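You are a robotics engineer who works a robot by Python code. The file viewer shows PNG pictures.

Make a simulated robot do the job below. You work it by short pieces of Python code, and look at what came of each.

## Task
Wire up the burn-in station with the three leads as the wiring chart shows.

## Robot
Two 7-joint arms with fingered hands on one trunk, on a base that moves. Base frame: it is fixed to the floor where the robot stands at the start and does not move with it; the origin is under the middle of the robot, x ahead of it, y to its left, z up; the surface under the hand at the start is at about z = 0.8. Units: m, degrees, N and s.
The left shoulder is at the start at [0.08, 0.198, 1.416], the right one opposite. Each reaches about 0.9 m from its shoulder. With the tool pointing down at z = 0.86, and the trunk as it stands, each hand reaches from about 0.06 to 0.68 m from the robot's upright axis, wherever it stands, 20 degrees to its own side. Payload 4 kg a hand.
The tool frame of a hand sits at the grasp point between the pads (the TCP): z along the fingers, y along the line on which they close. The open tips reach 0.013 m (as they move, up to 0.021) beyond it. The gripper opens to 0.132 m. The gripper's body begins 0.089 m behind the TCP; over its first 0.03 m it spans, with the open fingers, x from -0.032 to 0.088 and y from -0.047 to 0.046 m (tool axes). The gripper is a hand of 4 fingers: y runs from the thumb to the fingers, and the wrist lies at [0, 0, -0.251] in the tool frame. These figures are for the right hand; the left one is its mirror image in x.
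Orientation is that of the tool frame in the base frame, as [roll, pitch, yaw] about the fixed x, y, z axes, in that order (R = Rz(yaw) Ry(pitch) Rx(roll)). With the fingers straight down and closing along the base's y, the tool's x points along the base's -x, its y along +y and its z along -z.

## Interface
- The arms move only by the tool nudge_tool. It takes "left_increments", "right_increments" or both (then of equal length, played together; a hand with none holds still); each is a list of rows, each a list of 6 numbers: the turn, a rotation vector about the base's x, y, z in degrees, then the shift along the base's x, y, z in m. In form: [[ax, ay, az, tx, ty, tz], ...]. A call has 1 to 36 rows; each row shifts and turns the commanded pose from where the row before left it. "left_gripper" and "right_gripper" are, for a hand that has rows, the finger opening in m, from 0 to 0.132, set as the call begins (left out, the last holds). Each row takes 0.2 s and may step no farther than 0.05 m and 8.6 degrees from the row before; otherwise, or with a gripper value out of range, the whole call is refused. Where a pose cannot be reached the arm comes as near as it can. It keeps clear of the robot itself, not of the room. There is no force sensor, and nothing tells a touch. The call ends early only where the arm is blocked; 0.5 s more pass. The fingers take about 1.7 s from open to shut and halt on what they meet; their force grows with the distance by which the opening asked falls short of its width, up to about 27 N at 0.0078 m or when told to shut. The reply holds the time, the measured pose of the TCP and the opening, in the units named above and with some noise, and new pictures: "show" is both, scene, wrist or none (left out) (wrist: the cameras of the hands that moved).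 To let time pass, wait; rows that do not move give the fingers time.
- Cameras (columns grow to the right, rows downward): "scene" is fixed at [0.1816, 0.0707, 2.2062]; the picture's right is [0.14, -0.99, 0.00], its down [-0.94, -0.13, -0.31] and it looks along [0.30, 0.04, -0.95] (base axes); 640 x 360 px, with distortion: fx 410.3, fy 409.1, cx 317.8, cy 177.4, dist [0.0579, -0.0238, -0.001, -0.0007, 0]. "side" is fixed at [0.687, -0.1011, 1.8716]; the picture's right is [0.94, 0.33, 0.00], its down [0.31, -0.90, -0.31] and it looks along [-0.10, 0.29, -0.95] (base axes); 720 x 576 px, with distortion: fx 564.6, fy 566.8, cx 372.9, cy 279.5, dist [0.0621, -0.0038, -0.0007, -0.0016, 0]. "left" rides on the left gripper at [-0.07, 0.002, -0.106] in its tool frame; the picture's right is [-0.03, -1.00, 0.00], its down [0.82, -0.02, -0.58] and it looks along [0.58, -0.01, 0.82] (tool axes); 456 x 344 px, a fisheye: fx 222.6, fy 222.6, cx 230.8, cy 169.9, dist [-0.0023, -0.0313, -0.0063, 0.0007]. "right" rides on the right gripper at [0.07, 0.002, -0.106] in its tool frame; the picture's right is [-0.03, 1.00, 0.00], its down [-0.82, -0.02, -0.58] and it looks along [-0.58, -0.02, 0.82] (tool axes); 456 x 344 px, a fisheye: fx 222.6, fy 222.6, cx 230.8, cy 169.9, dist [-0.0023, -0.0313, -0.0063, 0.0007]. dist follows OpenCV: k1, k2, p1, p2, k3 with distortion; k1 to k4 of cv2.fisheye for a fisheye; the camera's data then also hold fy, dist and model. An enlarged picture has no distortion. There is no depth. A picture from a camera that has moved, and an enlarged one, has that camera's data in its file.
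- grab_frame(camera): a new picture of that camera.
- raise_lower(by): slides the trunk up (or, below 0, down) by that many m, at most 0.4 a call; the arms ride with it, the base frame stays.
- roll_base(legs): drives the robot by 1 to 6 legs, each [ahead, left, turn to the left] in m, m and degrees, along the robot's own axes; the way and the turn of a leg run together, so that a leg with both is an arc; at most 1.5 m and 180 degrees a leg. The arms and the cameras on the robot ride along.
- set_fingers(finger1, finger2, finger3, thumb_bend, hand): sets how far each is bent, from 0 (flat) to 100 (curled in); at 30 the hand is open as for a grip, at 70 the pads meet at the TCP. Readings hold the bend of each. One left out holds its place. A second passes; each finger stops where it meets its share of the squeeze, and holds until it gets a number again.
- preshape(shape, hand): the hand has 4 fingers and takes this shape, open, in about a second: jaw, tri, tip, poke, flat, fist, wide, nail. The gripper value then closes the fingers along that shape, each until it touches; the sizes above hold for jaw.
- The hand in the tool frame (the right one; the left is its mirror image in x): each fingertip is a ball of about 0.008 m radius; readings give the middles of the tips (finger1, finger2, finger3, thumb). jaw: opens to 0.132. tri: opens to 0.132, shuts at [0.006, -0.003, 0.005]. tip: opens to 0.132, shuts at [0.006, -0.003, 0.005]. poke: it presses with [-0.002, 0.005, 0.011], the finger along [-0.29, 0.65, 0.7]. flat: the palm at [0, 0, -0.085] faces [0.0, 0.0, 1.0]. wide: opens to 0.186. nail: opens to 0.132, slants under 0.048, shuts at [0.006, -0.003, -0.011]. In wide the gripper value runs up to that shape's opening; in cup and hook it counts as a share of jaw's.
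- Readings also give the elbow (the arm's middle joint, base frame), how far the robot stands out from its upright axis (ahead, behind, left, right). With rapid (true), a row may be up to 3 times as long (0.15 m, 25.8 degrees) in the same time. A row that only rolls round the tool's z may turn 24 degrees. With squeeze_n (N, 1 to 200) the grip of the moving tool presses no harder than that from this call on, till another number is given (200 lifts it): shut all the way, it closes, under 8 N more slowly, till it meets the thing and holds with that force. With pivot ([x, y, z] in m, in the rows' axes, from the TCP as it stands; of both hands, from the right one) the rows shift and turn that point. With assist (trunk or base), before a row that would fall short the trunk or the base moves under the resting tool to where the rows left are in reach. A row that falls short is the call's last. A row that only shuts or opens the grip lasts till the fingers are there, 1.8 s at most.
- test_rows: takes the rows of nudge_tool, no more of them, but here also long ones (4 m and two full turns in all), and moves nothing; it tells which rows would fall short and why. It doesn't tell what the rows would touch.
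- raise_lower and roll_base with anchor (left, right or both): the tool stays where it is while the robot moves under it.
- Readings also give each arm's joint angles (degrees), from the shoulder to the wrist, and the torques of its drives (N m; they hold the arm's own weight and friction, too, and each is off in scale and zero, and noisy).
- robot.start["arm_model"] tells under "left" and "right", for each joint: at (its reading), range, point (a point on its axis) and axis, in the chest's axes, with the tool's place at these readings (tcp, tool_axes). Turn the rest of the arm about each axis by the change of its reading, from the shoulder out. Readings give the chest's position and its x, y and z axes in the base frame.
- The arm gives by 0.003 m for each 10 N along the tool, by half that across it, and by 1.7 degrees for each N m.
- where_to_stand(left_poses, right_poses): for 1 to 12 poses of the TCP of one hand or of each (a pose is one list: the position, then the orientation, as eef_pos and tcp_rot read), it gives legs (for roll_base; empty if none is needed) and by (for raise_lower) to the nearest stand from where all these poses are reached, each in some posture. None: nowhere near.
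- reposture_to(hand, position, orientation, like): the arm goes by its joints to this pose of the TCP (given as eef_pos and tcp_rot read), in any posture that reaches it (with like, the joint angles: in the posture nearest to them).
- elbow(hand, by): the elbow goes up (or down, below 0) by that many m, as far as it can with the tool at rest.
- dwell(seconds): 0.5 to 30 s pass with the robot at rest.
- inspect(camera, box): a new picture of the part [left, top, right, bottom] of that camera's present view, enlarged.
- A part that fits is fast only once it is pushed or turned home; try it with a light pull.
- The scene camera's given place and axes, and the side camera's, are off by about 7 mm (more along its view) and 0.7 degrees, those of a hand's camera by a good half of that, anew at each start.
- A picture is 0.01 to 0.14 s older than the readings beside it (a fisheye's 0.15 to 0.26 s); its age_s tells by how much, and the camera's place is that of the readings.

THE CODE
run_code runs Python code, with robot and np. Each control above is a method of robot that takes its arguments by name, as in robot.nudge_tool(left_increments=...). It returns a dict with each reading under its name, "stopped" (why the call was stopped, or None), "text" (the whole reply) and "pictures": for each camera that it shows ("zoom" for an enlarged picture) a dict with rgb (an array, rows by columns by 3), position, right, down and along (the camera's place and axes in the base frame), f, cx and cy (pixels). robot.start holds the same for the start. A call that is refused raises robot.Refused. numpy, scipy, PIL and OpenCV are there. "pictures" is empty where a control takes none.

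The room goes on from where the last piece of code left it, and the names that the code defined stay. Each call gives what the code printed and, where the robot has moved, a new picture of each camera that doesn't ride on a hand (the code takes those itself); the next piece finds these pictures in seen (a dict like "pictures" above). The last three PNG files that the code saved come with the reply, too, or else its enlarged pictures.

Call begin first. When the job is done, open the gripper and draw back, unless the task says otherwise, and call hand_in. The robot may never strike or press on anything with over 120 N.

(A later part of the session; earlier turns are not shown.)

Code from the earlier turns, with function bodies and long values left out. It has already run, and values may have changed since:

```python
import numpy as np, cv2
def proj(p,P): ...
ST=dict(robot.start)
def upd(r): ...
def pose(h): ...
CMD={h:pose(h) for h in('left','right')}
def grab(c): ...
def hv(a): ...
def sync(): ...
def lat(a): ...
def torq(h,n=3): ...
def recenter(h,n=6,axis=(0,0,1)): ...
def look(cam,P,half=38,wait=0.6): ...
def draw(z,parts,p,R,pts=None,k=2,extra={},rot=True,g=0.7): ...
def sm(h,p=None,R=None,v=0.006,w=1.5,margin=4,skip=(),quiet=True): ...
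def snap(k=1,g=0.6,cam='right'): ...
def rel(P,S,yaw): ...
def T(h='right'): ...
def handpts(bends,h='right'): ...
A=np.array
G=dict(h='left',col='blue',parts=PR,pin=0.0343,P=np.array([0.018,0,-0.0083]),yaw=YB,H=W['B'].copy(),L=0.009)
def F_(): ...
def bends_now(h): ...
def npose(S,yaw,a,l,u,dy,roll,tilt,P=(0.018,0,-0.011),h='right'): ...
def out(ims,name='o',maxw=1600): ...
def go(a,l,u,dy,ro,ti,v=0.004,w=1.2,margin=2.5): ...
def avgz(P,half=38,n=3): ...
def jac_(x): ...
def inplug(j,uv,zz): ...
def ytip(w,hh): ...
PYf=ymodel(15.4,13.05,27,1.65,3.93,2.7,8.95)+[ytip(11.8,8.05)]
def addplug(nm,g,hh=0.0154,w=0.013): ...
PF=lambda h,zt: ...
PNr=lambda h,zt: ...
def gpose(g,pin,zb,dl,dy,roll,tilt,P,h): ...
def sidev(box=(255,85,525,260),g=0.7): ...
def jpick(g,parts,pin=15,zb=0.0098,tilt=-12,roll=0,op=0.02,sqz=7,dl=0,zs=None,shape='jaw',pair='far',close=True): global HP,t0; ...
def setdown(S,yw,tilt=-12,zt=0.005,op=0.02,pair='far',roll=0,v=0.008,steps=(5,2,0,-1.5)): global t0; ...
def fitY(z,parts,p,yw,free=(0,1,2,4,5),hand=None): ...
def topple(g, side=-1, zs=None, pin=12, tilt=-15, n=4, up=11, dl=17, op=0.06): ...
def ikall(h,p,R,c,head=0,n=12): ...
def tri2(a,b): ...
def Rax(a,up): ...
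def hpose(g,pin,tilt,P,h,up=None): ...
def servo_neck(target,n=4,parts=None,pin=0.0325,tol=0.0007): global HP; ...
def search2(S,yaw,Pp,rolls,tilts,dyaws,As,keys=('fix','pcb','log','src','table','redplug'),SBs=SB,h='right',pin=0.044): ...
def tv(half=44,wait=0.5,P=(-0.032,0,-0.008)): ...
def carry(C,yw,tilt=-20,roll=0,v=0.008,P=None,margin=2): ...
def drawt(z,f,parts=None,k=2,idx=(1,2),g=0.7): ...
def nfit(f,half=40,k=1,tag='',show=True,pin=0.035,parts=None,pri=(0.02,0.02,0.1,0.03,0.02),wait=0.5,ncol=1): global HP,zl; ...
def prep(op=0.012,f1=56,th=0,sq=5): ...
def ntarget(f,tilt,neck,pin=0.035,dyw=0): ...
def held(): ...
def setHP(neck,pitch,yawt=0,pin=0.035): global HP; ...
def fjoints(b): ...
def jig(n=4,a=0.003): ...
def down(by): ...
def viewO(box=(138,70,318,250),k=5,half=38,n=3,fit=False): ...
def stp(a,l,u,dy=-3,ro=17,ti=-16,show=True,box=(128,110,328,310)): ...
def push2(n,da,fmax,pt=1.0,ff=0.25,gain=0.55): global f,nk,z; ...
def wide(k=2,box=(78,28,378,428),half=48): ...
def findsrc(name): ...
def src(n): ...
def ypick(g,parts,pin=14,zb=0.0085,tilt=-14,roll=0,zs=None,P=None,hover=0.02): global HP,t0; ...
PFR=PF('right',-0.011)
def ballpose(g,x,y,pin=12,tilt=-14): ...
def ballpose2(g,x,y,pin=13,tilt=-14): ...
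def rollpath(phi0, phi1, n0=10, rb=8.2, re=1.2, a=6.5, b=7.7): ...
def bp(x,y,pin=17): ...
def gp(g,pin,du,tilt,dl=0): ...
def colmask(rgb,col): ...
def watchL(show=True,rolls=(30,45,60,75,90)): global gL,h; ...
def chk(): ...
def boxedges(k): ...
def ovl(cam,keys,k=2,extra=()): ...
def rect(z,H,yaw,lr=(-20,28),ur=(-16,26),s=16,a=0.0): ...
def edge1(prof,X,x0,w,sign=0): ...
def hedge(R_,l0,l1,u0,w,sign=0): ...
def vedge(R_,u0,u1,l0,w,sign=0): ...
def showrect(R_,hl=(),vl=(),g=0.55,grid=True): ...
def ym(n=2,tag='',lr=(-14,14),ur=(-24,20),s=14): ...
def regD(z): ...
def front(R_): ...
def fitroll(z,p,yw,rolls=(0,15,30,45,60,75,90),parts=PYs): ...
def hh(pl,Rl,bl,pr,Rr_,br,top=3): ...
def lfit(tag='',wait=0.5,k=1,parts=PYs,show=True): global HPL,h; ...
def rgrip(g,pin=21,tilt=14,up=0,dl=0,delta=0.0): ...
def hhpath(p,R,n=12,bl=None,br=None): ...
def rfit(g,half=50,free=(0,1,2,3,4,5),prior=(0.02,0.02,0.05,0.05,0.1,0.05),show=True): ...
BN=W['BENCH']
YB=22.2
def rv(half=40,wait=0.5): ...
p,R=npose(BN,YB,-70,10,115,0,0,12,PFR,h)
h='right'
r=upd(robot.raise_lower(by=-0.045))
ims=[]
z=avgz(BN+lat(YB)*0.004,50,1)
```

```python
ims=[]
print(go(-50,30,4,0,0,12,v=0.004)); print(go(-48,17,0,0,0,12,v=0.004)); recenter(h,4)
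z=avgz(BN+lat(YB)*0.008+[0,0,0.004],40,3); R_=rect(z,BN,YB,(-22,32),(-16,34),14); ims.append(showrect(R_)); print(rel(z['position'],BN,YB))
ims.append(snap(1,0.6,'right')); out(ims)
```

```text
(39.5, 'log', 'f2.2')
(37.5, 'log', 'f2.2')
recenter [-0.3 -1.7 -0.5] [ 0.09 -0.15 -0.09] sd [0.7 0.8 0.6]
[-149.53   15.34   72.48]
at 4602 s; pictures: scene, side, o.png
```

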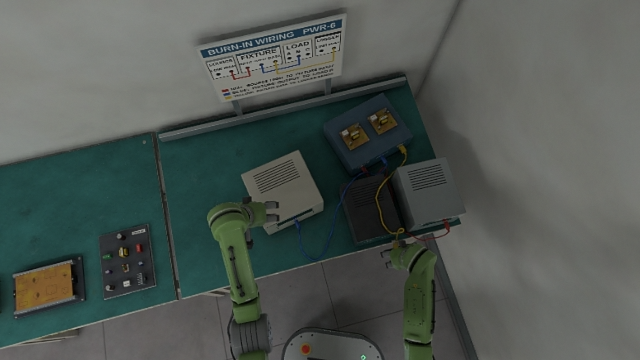

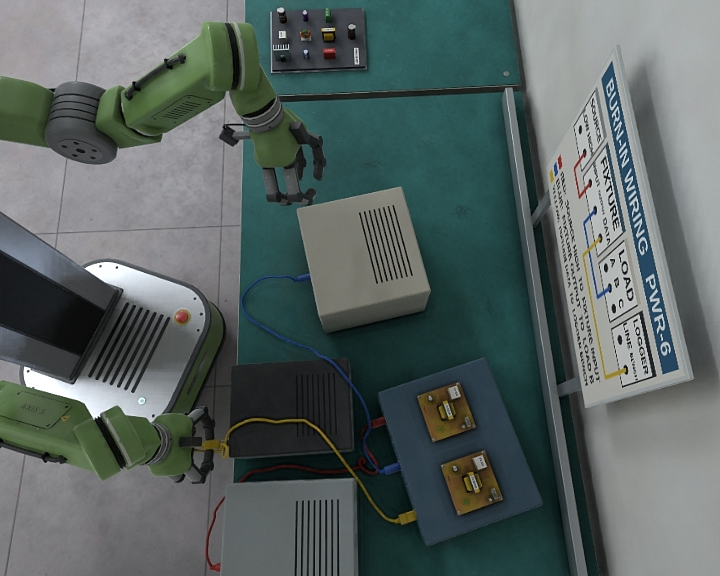

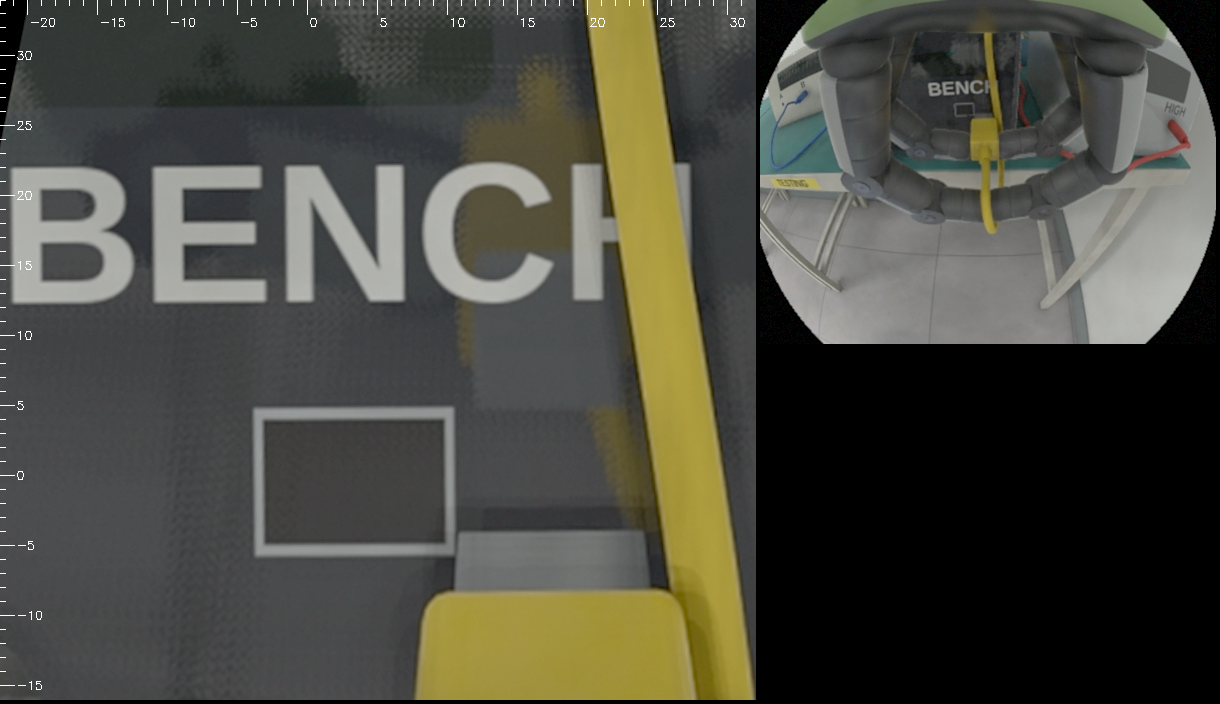

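```python
ims=[]
o=[vedge(R_,-3,3,-3.8,0.6,1),vedge(R_,-3,3,10.5,0.6,-1),hedge(R_,-2,8,4.9,0.6,-1),hedge(R_,-2,8,-5.8,0.6,1)]; print(np.round(o,2))
HB=BN+lat(YB)*(o[0]+o[1])/2000+A([0,0,(o[2]+o[3])/2000]); G['H']=HB
def txt(im): return np.clip(im.astype(np.float32).min(2)-0.55*np.percentile(im.min(2),97),0,None).astype(np.float32)
TPL=txt(rect(z,HB,YB,(-16,5),(11,24),12)[0])
def regB(z):
    im,L,U=rect(z,G['H'],YB,(-21,10),(4,33),12); m=cv2.matchTemplate(txt(im),TPL,cv2.TM_CCOEFF_NORMED); j,i=np.unravel_index(m.argmax(),m.shape)
    return L[i]+16,U[j]-24,float(m.max())
def frontB(R_):
    im,L,U=R_; a=im[:,(L>-3)&(L<3)].astype(float).mean(1); y=(np.minimum(a[:,0],a[:,1])-a[:,2])[:,None]; return round(edge1(y,U,-2,11,-1)[0],2)
def ymB(n=2,tag='',lr=(-14,14),ur=(-18,20),s=14):
    z=avgz(G['H']-hv(YB)*0.004+[0,0,0.006],38,n); dl,du,sc=regB(z); Hn=G['H']+lat(YB)*dl*0.001+A([0,0,du*0.001]); R_=rect(z,Hn,YB,lr,ur,s)
    print(tag,G['cur'][:3],'socket seen at l %.2f u %.2f (%.2f)'%(dl,du,sc),'front',frontB(R_),'F',F_(),'meas',np.round(rel(pose(h)[0]+pose(h)[1]@G['P'],G['H'],YB),1),[t[1:] for t in T(h)[1:3]])
    ims.append(showrect(R_,vl=[(0,-24,-14),(0,17,20)],hl=[(0,-14,-9),(0,9,14)])); return z,R_
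print(regB(z))
print(go(-47,-0.2,-0.8,0,0,12,v=0.003)); t0=torq(h,2); print(go(-39,-0.2,-0.8,0,0,12,v=0.002))
z,R_=ymB(); ims.append(snap(1,0.6,'right')); chk(); out(ims)
```

```text
[-3.87 10.41  4.9  -5.65]
(np.float64(-7.105427357601002e-14), np.float64(-2.5579538487363607e-13), 0.9999926686286926)
(36.5, 'log', 'f2.2')
(28.5, 'log', 'f3.2')
 [-39, -0.2, -0.8] socket seen at l 0.75 u 0.42 (0.98) front -4.63 F [ 0.87  0.46 -0.33] meas [-38.5  -1.   -0. ] [[12.6, -10.5], [-13.5, -12.5]]
at 4608 s; pictures: scene, side, o.png
```

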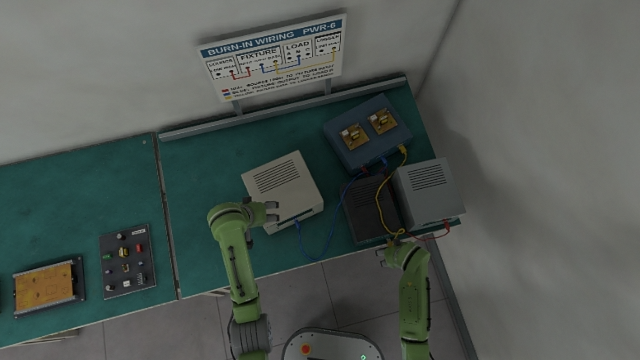

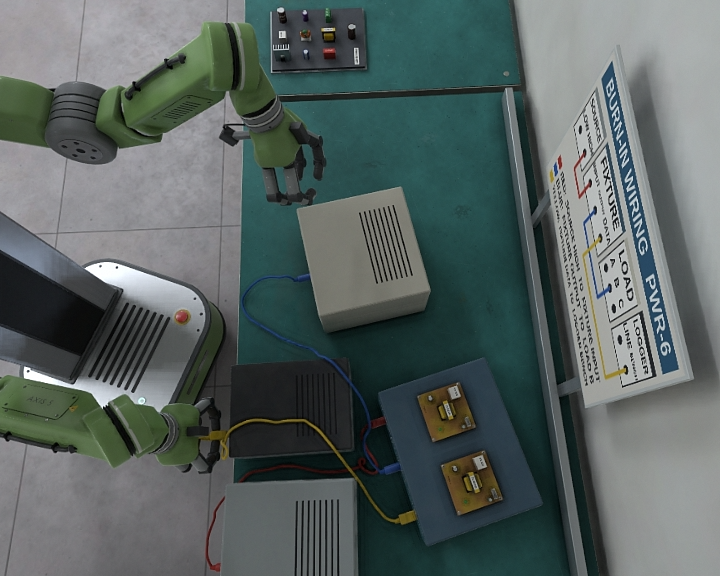

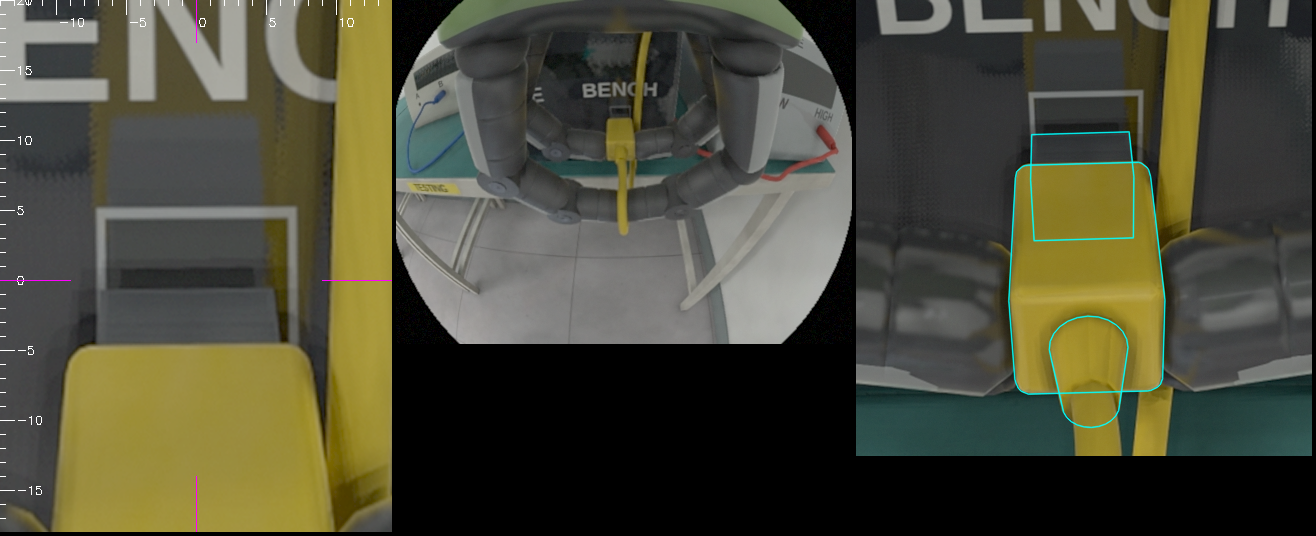

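```python
ims=[]
for a in (-36.5,-34.5,-33,-31.5):
    go(a,0.5,-0.6,0,0,12,v=0.001,margin=2); z,R_=ymB()
    if F_()[0]>5: break
out(ims,maxw=1700)
```

```text
[-36.5, 0.5, -0.6] socket seen at l 1.58 u 0.50 (0.97) front -3.12 F [ 0.95  0.64 -0.12] meas [-35.2  -1.1  -1.1] [[12.6, -10.5], [-13.5, -12.5]]
 [-34.5, 0.5, -0.6] socket seen at l 0.75 u 0.58 (0.97) front -2.16 F [ 1.61  0.4  -0.58] meas [-34.7  -0.1  -0. ] [[12.6, -10.5], [-13.5, -12.5]]
 [-33, 0.5, -0.6] socket seen at l 0.58 u 1.08 (0.97) front -1.82 F [ 2.84  0.62 -1.45] meas [-33.7   0.4  -1.7] [[12.6, -10.5], [-13.5, -12.5]]
 [-31.5, 0.5, -0.6] socket seen at l 0.92 u 0.50 (0.97) front -0.42 F [ 2.48  0.33 -1.18] meas [-31.1  -0.1  -1.2] [[12.6, -10.5], [-13.5, -12.5]]
at 4617 s; pictures: scene, side, o.png
```

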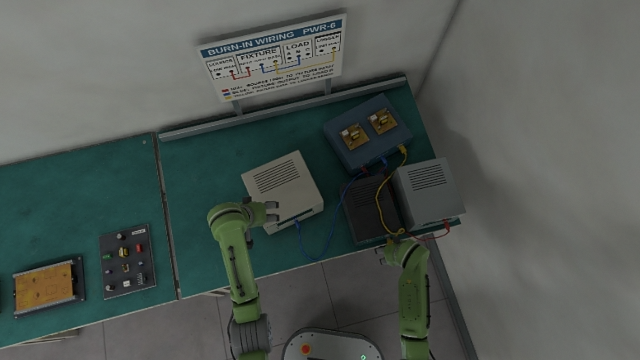

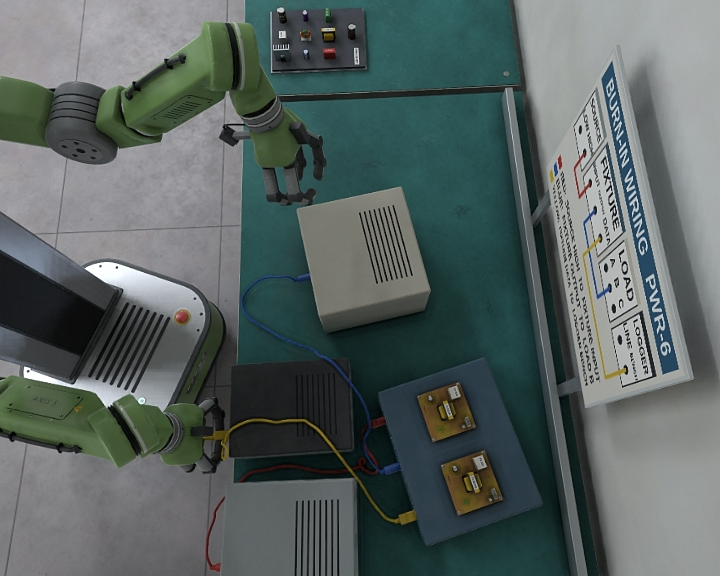

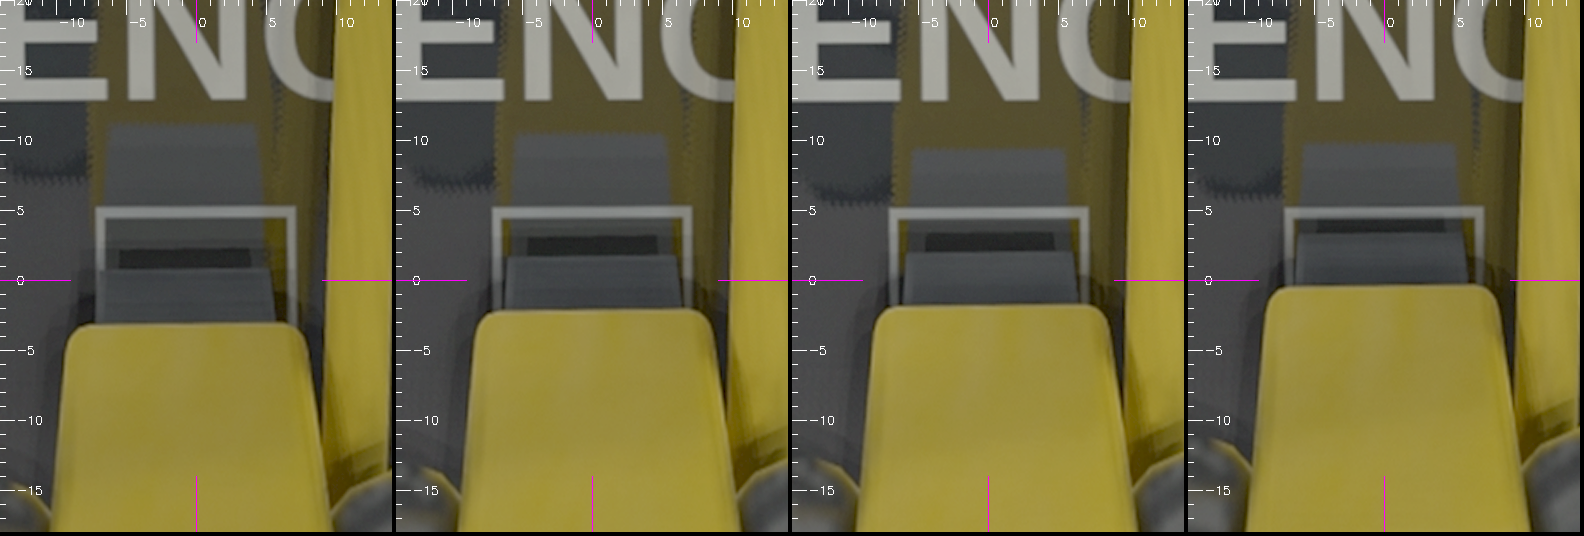

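```python
ims=[]
for a in (-30,-28.5,-27,-25.5):
    go(a,0.6,-0.35,0,0,12,v=0.001,margin=2); z,R_=ymB()
    if F_()[0]>8: break
chk(); out(ims,maxw=1700)
```

```text
[-30, 0.6, -0.35] socket seen at l 0.92 u 0.75 (0.96) front 0.41 F [ 5.87  0.27 -2.37] meas [-30.4   0.4  -1.3] [[12.4, -11.0], [-13.5, -12.5]]
 [-28.5, 0.6, -0.35] socket seen at l 0.33 u 0.83 (0.96) front 1.14 F [ 6.07  1.88 -1.76] meas [-29.8   0.7   0.1] [[13.1, -11.4], [-13.5, -12.5]]
 [-27, 0.6, -0.35] socket seen at l 0.42 u 1.25 (0.93) front 1.48 F [ 7.24  1.5  -1.92] meas [-29.7   0.7   0.2] [[13.1, -11.4], [-13.5, -12.5]]
 [-25.5, 0.6, -0.35] socket seen at l 0.50 u 0.92 (0.95) front 2.64 F [ 5.24  0.99 -2.09] meas [-27.2  -0.   -0.3] [[13.1, -11.4], [-13.5, -12.5]]
at 4625 s; pictures: scene, side, o.png
```

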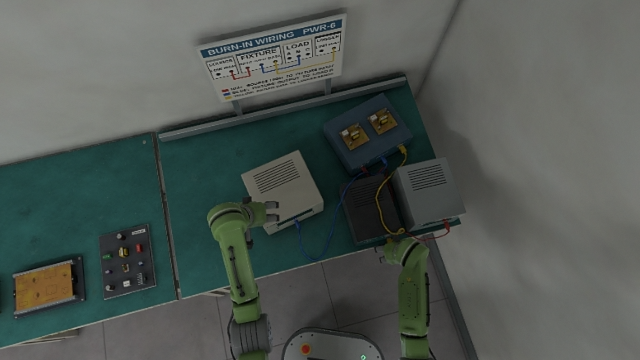

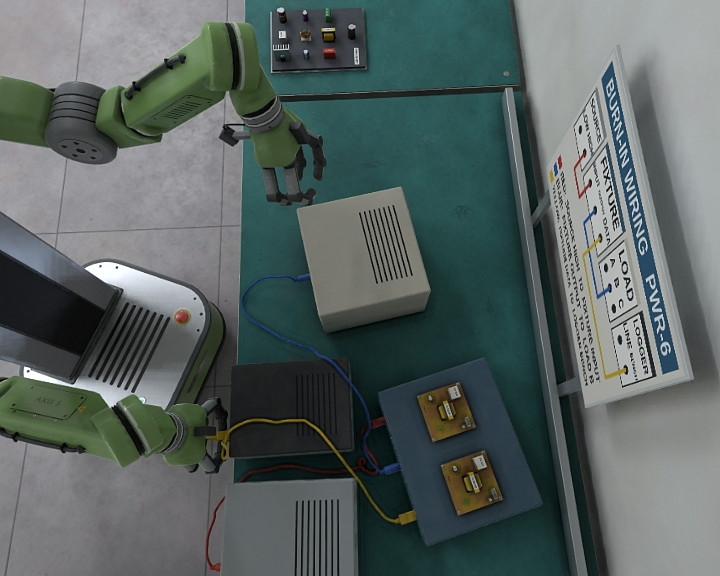

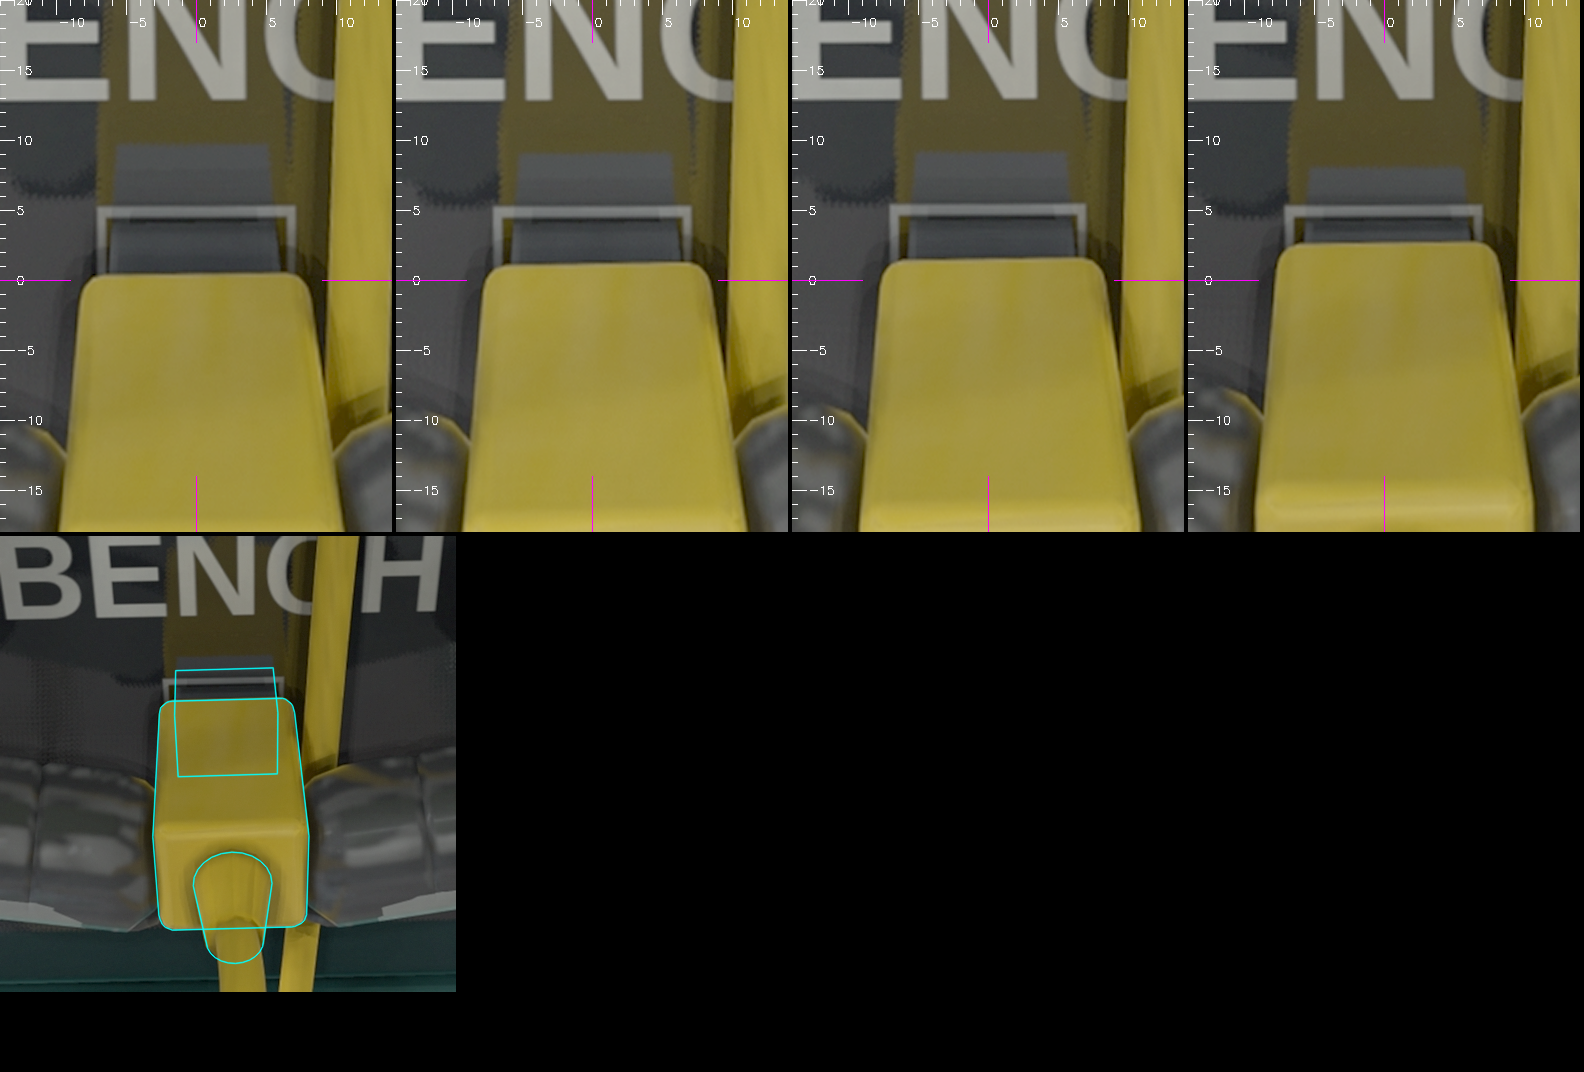

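```python
ims=[]
for a in (-24,-22.5,-21,-19.5,-18,-16.5,-15,-13.5):
    go(a,0.5,-0.35,0,0,12,v=0.001,margin=-3); z,R_=ymB(ur=(-10,20))
    if F_()[0]>15: break
chk(); out(ims,maxw=1700)
```

```text
[-24, 0.5, -0.35] socket seen at l 0.42 u 1.83 (0.92) front 2.63 F [ 7.2   0.6  -2.39] meas [-26.6   0.4  -2. ] [[13.1, -11.4], [-13.5, -12.5]]
 [-22.5, 0.5, -0.35] socket seen at l 0.58 u 2.42 (0.91) front 2.96 F [10.57 -0.49 -3.27] meas [-26.4  -1.1  -1.3] [[11.9, -11.6], [-13.5, -12.5]]
 [-21, 0.5, -0.35] socket seen at l 0.92 u 3.17 (0.89) front 3.65 F [10.49  0.37 -2.55] meas [-25.1  -1.3  -2.2] [[11.9, -11.6], [-13.5, -12.5]]
 [-19.5, 0.5, -0.35] socket seen at l 0.75 u 4.00 (0.85) front 3.75 F [13.97  0.81 -4.17] meas [-24.8  -1.2  -2.7] [[11.9, -11.6], [-13.5, -12.5]]
 [-18, 0.5, -0.35] socket seen at l 0.83 u 4.75 (0.82) front 3.91 F [15.4   0.35 -3.93] meas [-24.2  -1.2  -3.3] [[11.9, -11.6], [-13.5, -12.5]]
at 4635 s; pictures: scene, side, o.png
```

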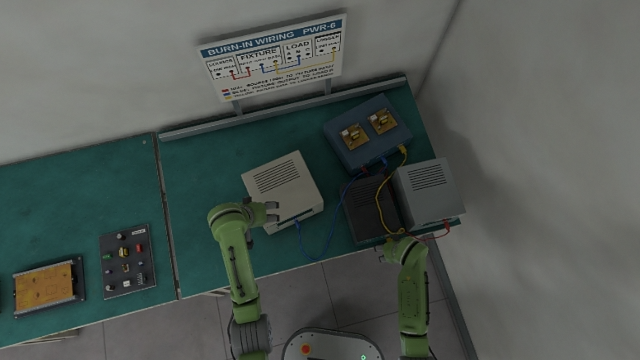

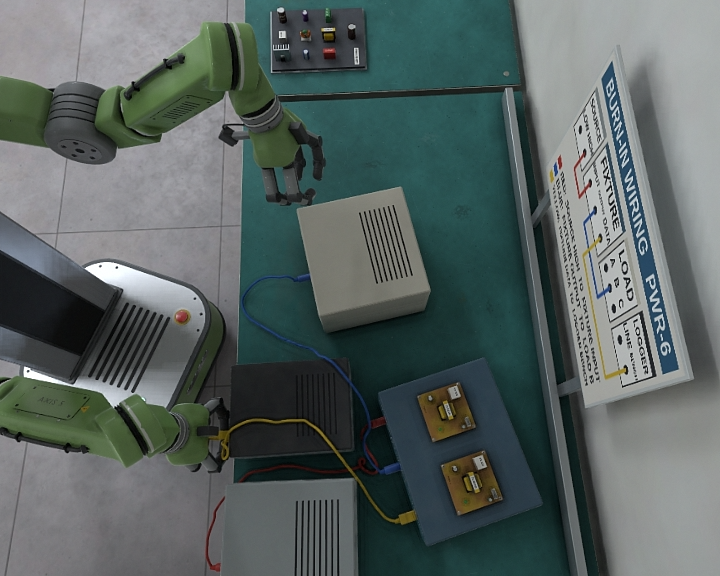

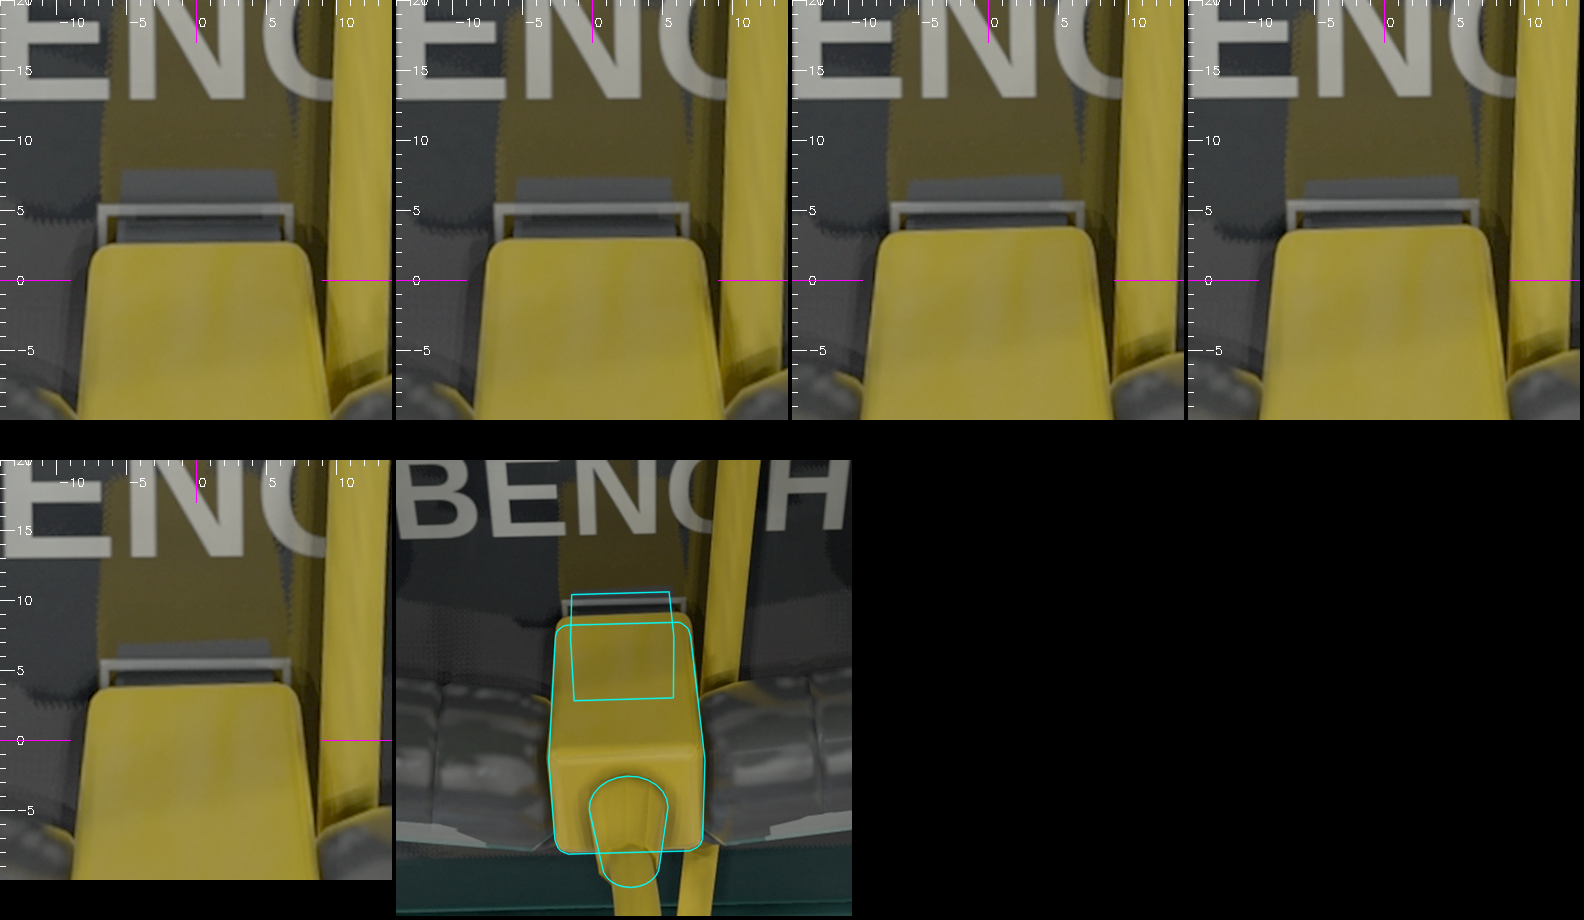

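```python
ims=[]
for a,l,u in ((-21.5,1.0,0.8),(-21.5,1.2,1.8),(-20,1.2,2.0),(-18.5,1.2,2.2)):
    go(a,l,u,0,0,12,v=0.001,margin=-3); z,R_=ymB(ur=(-10,20))
    if F_()[0]>15: break
chk(); out(ims,maxw=1700)
```

```text
[-21.5, 1.0, 0.8] socket seen at l 0.92 u 3.50 (0.92) front 4.11 F [ 9.55  2.65 -0.88] meas [-24.2  -0.6  -1.8] [[11.9, -11.6], [-11.5, -11.2]]
 [-21.5, 1.2, 1.8] socket seen at l 1.25 u 4.33 (0.92) front 4.24 F [ 9.84  2.   -0.45] meas [-24.2  -0.8  -1.6] [[11.9, -11.6], [-12.6, -12.2]]
 [-20, 1.2, 2.0] socket seen at l 1.33 u 4.75 (0.87) front 4.59 F [14.33  2.2  -1.84] meas [-24.1  -0.8  -1.3] [[11.9, -11.6], [-12.6, -12.2]]
 [-18.5, 1.2, 2.2] socket seen at l 1.00 u 5.67 (0.83) front 4.67 F [16.15  2.83 -1.9 ] meas [-23.9  -0.4  -1.5] [[11.9, -11.6], [-12.3, -12.1]]
at 4643 s; pictures: scene, side, o.png
```

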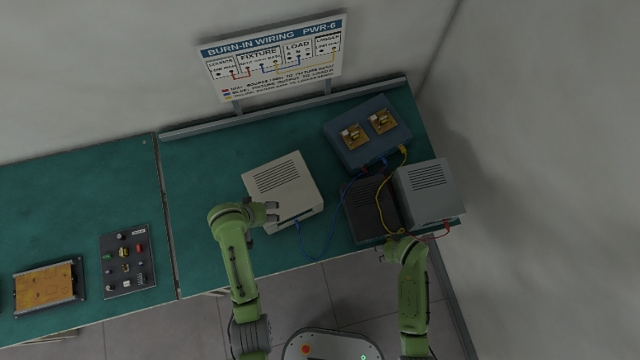

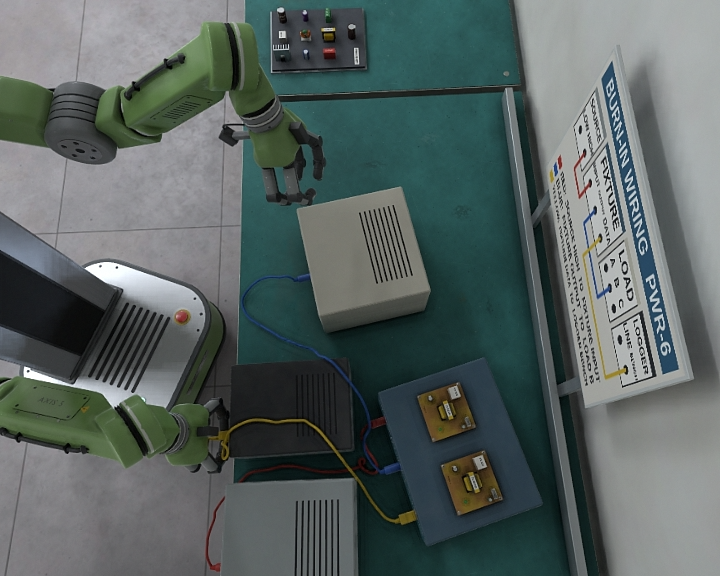

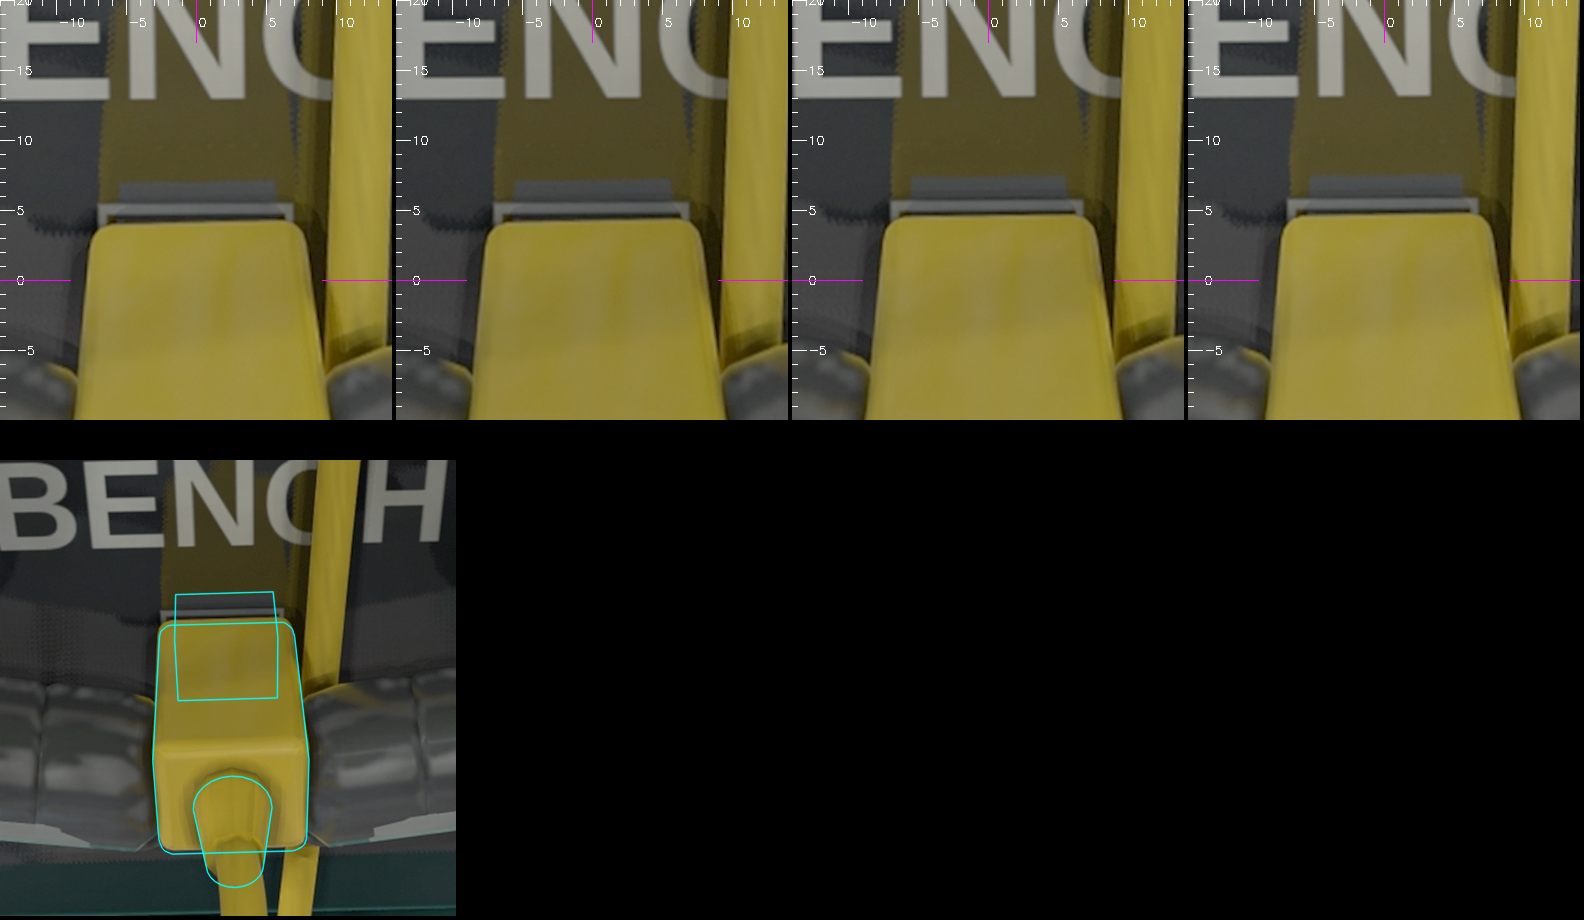

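```python
ims=[]
for a,l,u in ((-18.5,1.2,3.6),(-18.5,0.0,3.2),(-18.5,2.2,3.2),(-17,1.1,3.4),(-15.5,1.1,3.8)):
    go(a,l,u,0,0,12,v=0.001,margin=-3); z,R_=ymB(ur=(-10,20))
    if F_()[0]>22: break
chk(); out(ims,maxw=1700)
```

```text
[-18.5, 1.2, 3.6] socket seen at l 0.92 u 7.00 (0.83) front 4.67 F [18.48  2.79 -2.65] meas [-23.9  -0.4  -1.3] [[11.9, -11.6], [-12.7, -12.4]]
 [-18.5, 0.0, 3.2] socket seen at l -0.08 u 6.58 (0.83) front 4.7 F [19.35  1.38 -2.59] meas [-24.5   0.1  -1.3] [[11.9, -11.6], [-12.7, -12.4]]
 [-18.5, 2.2, 3.2] socket seen at l 1.83 u 6.50 (0.83) front 4.73 F [18.63  3.49 -2.16] meas [-24.3   0.5  -1.3] [[11.9, -11.6], [-12.1, -11.2]]
 [-17, 1.1, 3.4] socket seen at l 0.83 u 7.33 (0.79) front 4.92 F [22.15  2.08 -3.34] meas [-24.1   0.3  -1.4] [[11.9, -11.6], [-13.0, -11.4]]
at 4651 s; pictures: scene, side, o.png
```

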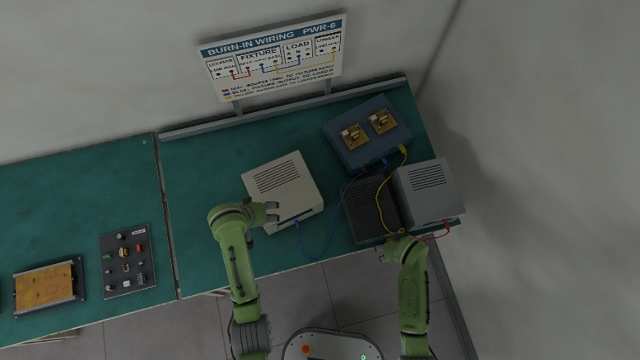

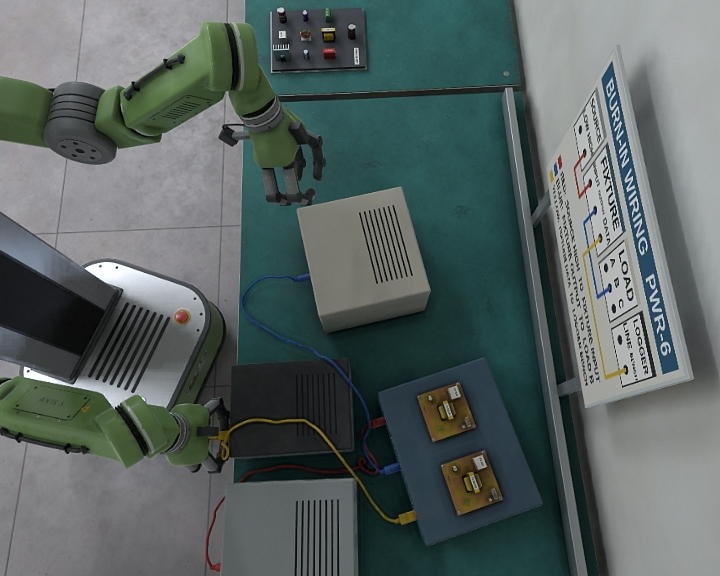

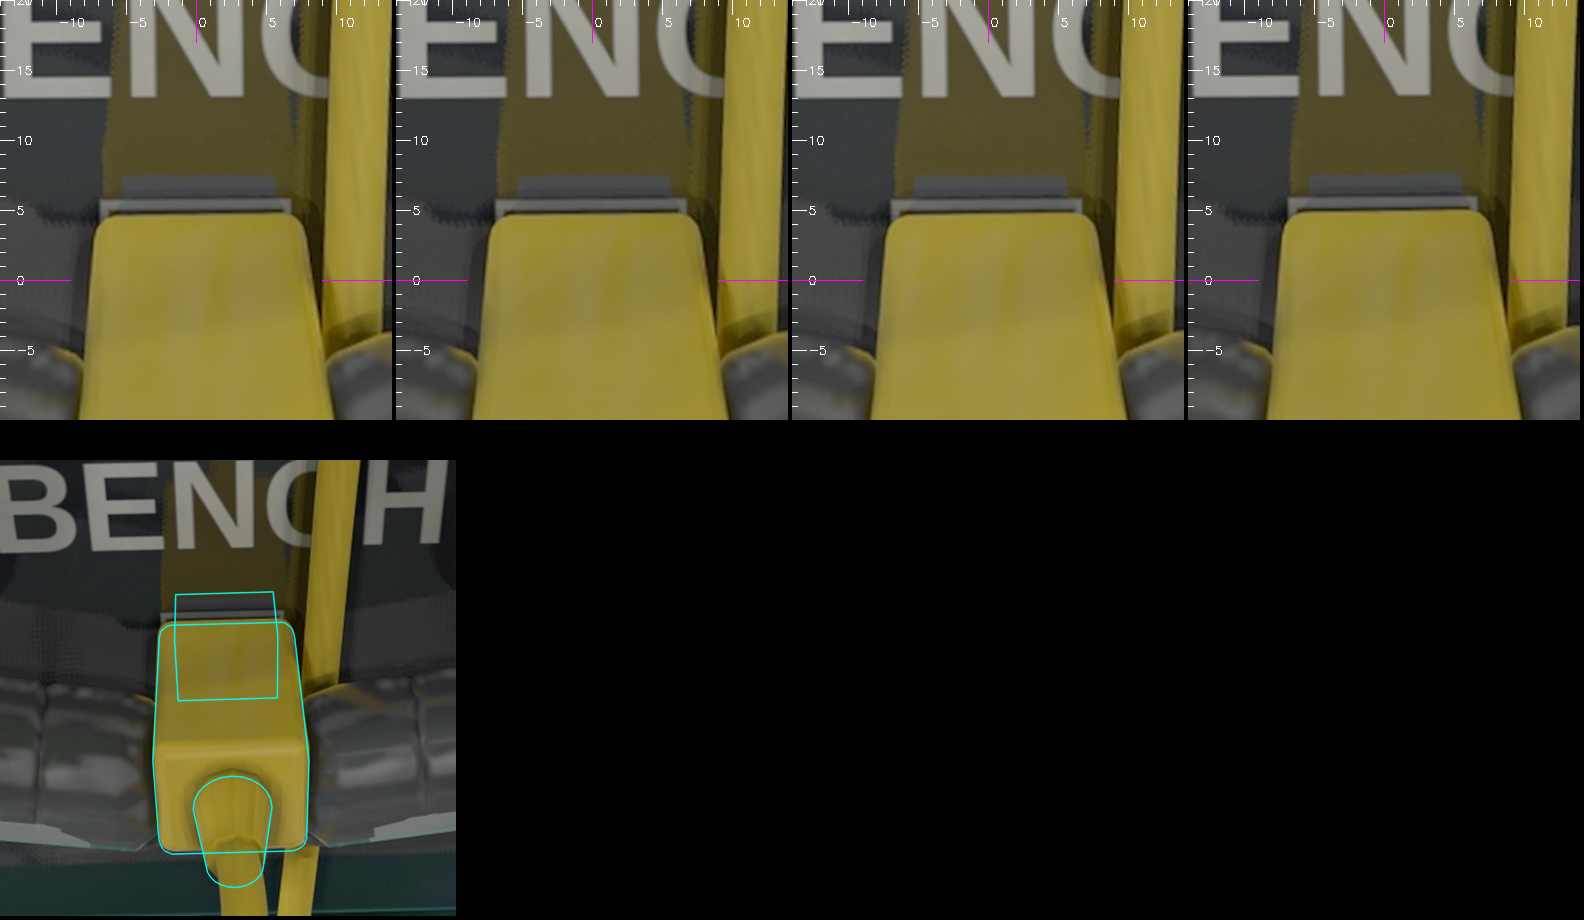

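```python
ims=[]
for a,l,u in ((-21,0.6,1.2),(-24,0.5,-0.6)):
    go(a,l,u,0,0,12,v=0.001,margin=-3); z,R_=ymB(ur=(-18,20))
chk(); c=grab('side'); u_,v_=proj(c,HB)[0]; print(u_,v_)
ims.append(sidev((int(u_-70),int(v_-45),int(u_+50),int(v_+51)))); ims.append(snap(1,0.6,'right')); out(ims,maxw=1400)
```

```text
[-21, 0.6, 1.2] socket seen at l 0.50 u 3.50 (0.92) front 4.51 F [6.76 1.25 0.77] meas [-24.4   0.2  -1.4] [[11.9, -11.6], [-13.0, -11.4]]
 [-24, 0.5, -0.6] socket seen at l 0.50 u 1.83 (0.94) front 3.29 F [-1.99  0.91  1.01] meas [-25.5   0.1  -1.3] [[11.9, -11.6], [-13.0, -11.4]]
235.7361849851281 428.2367940453058
at 4657 s; pictures: scene, side, o.png
```

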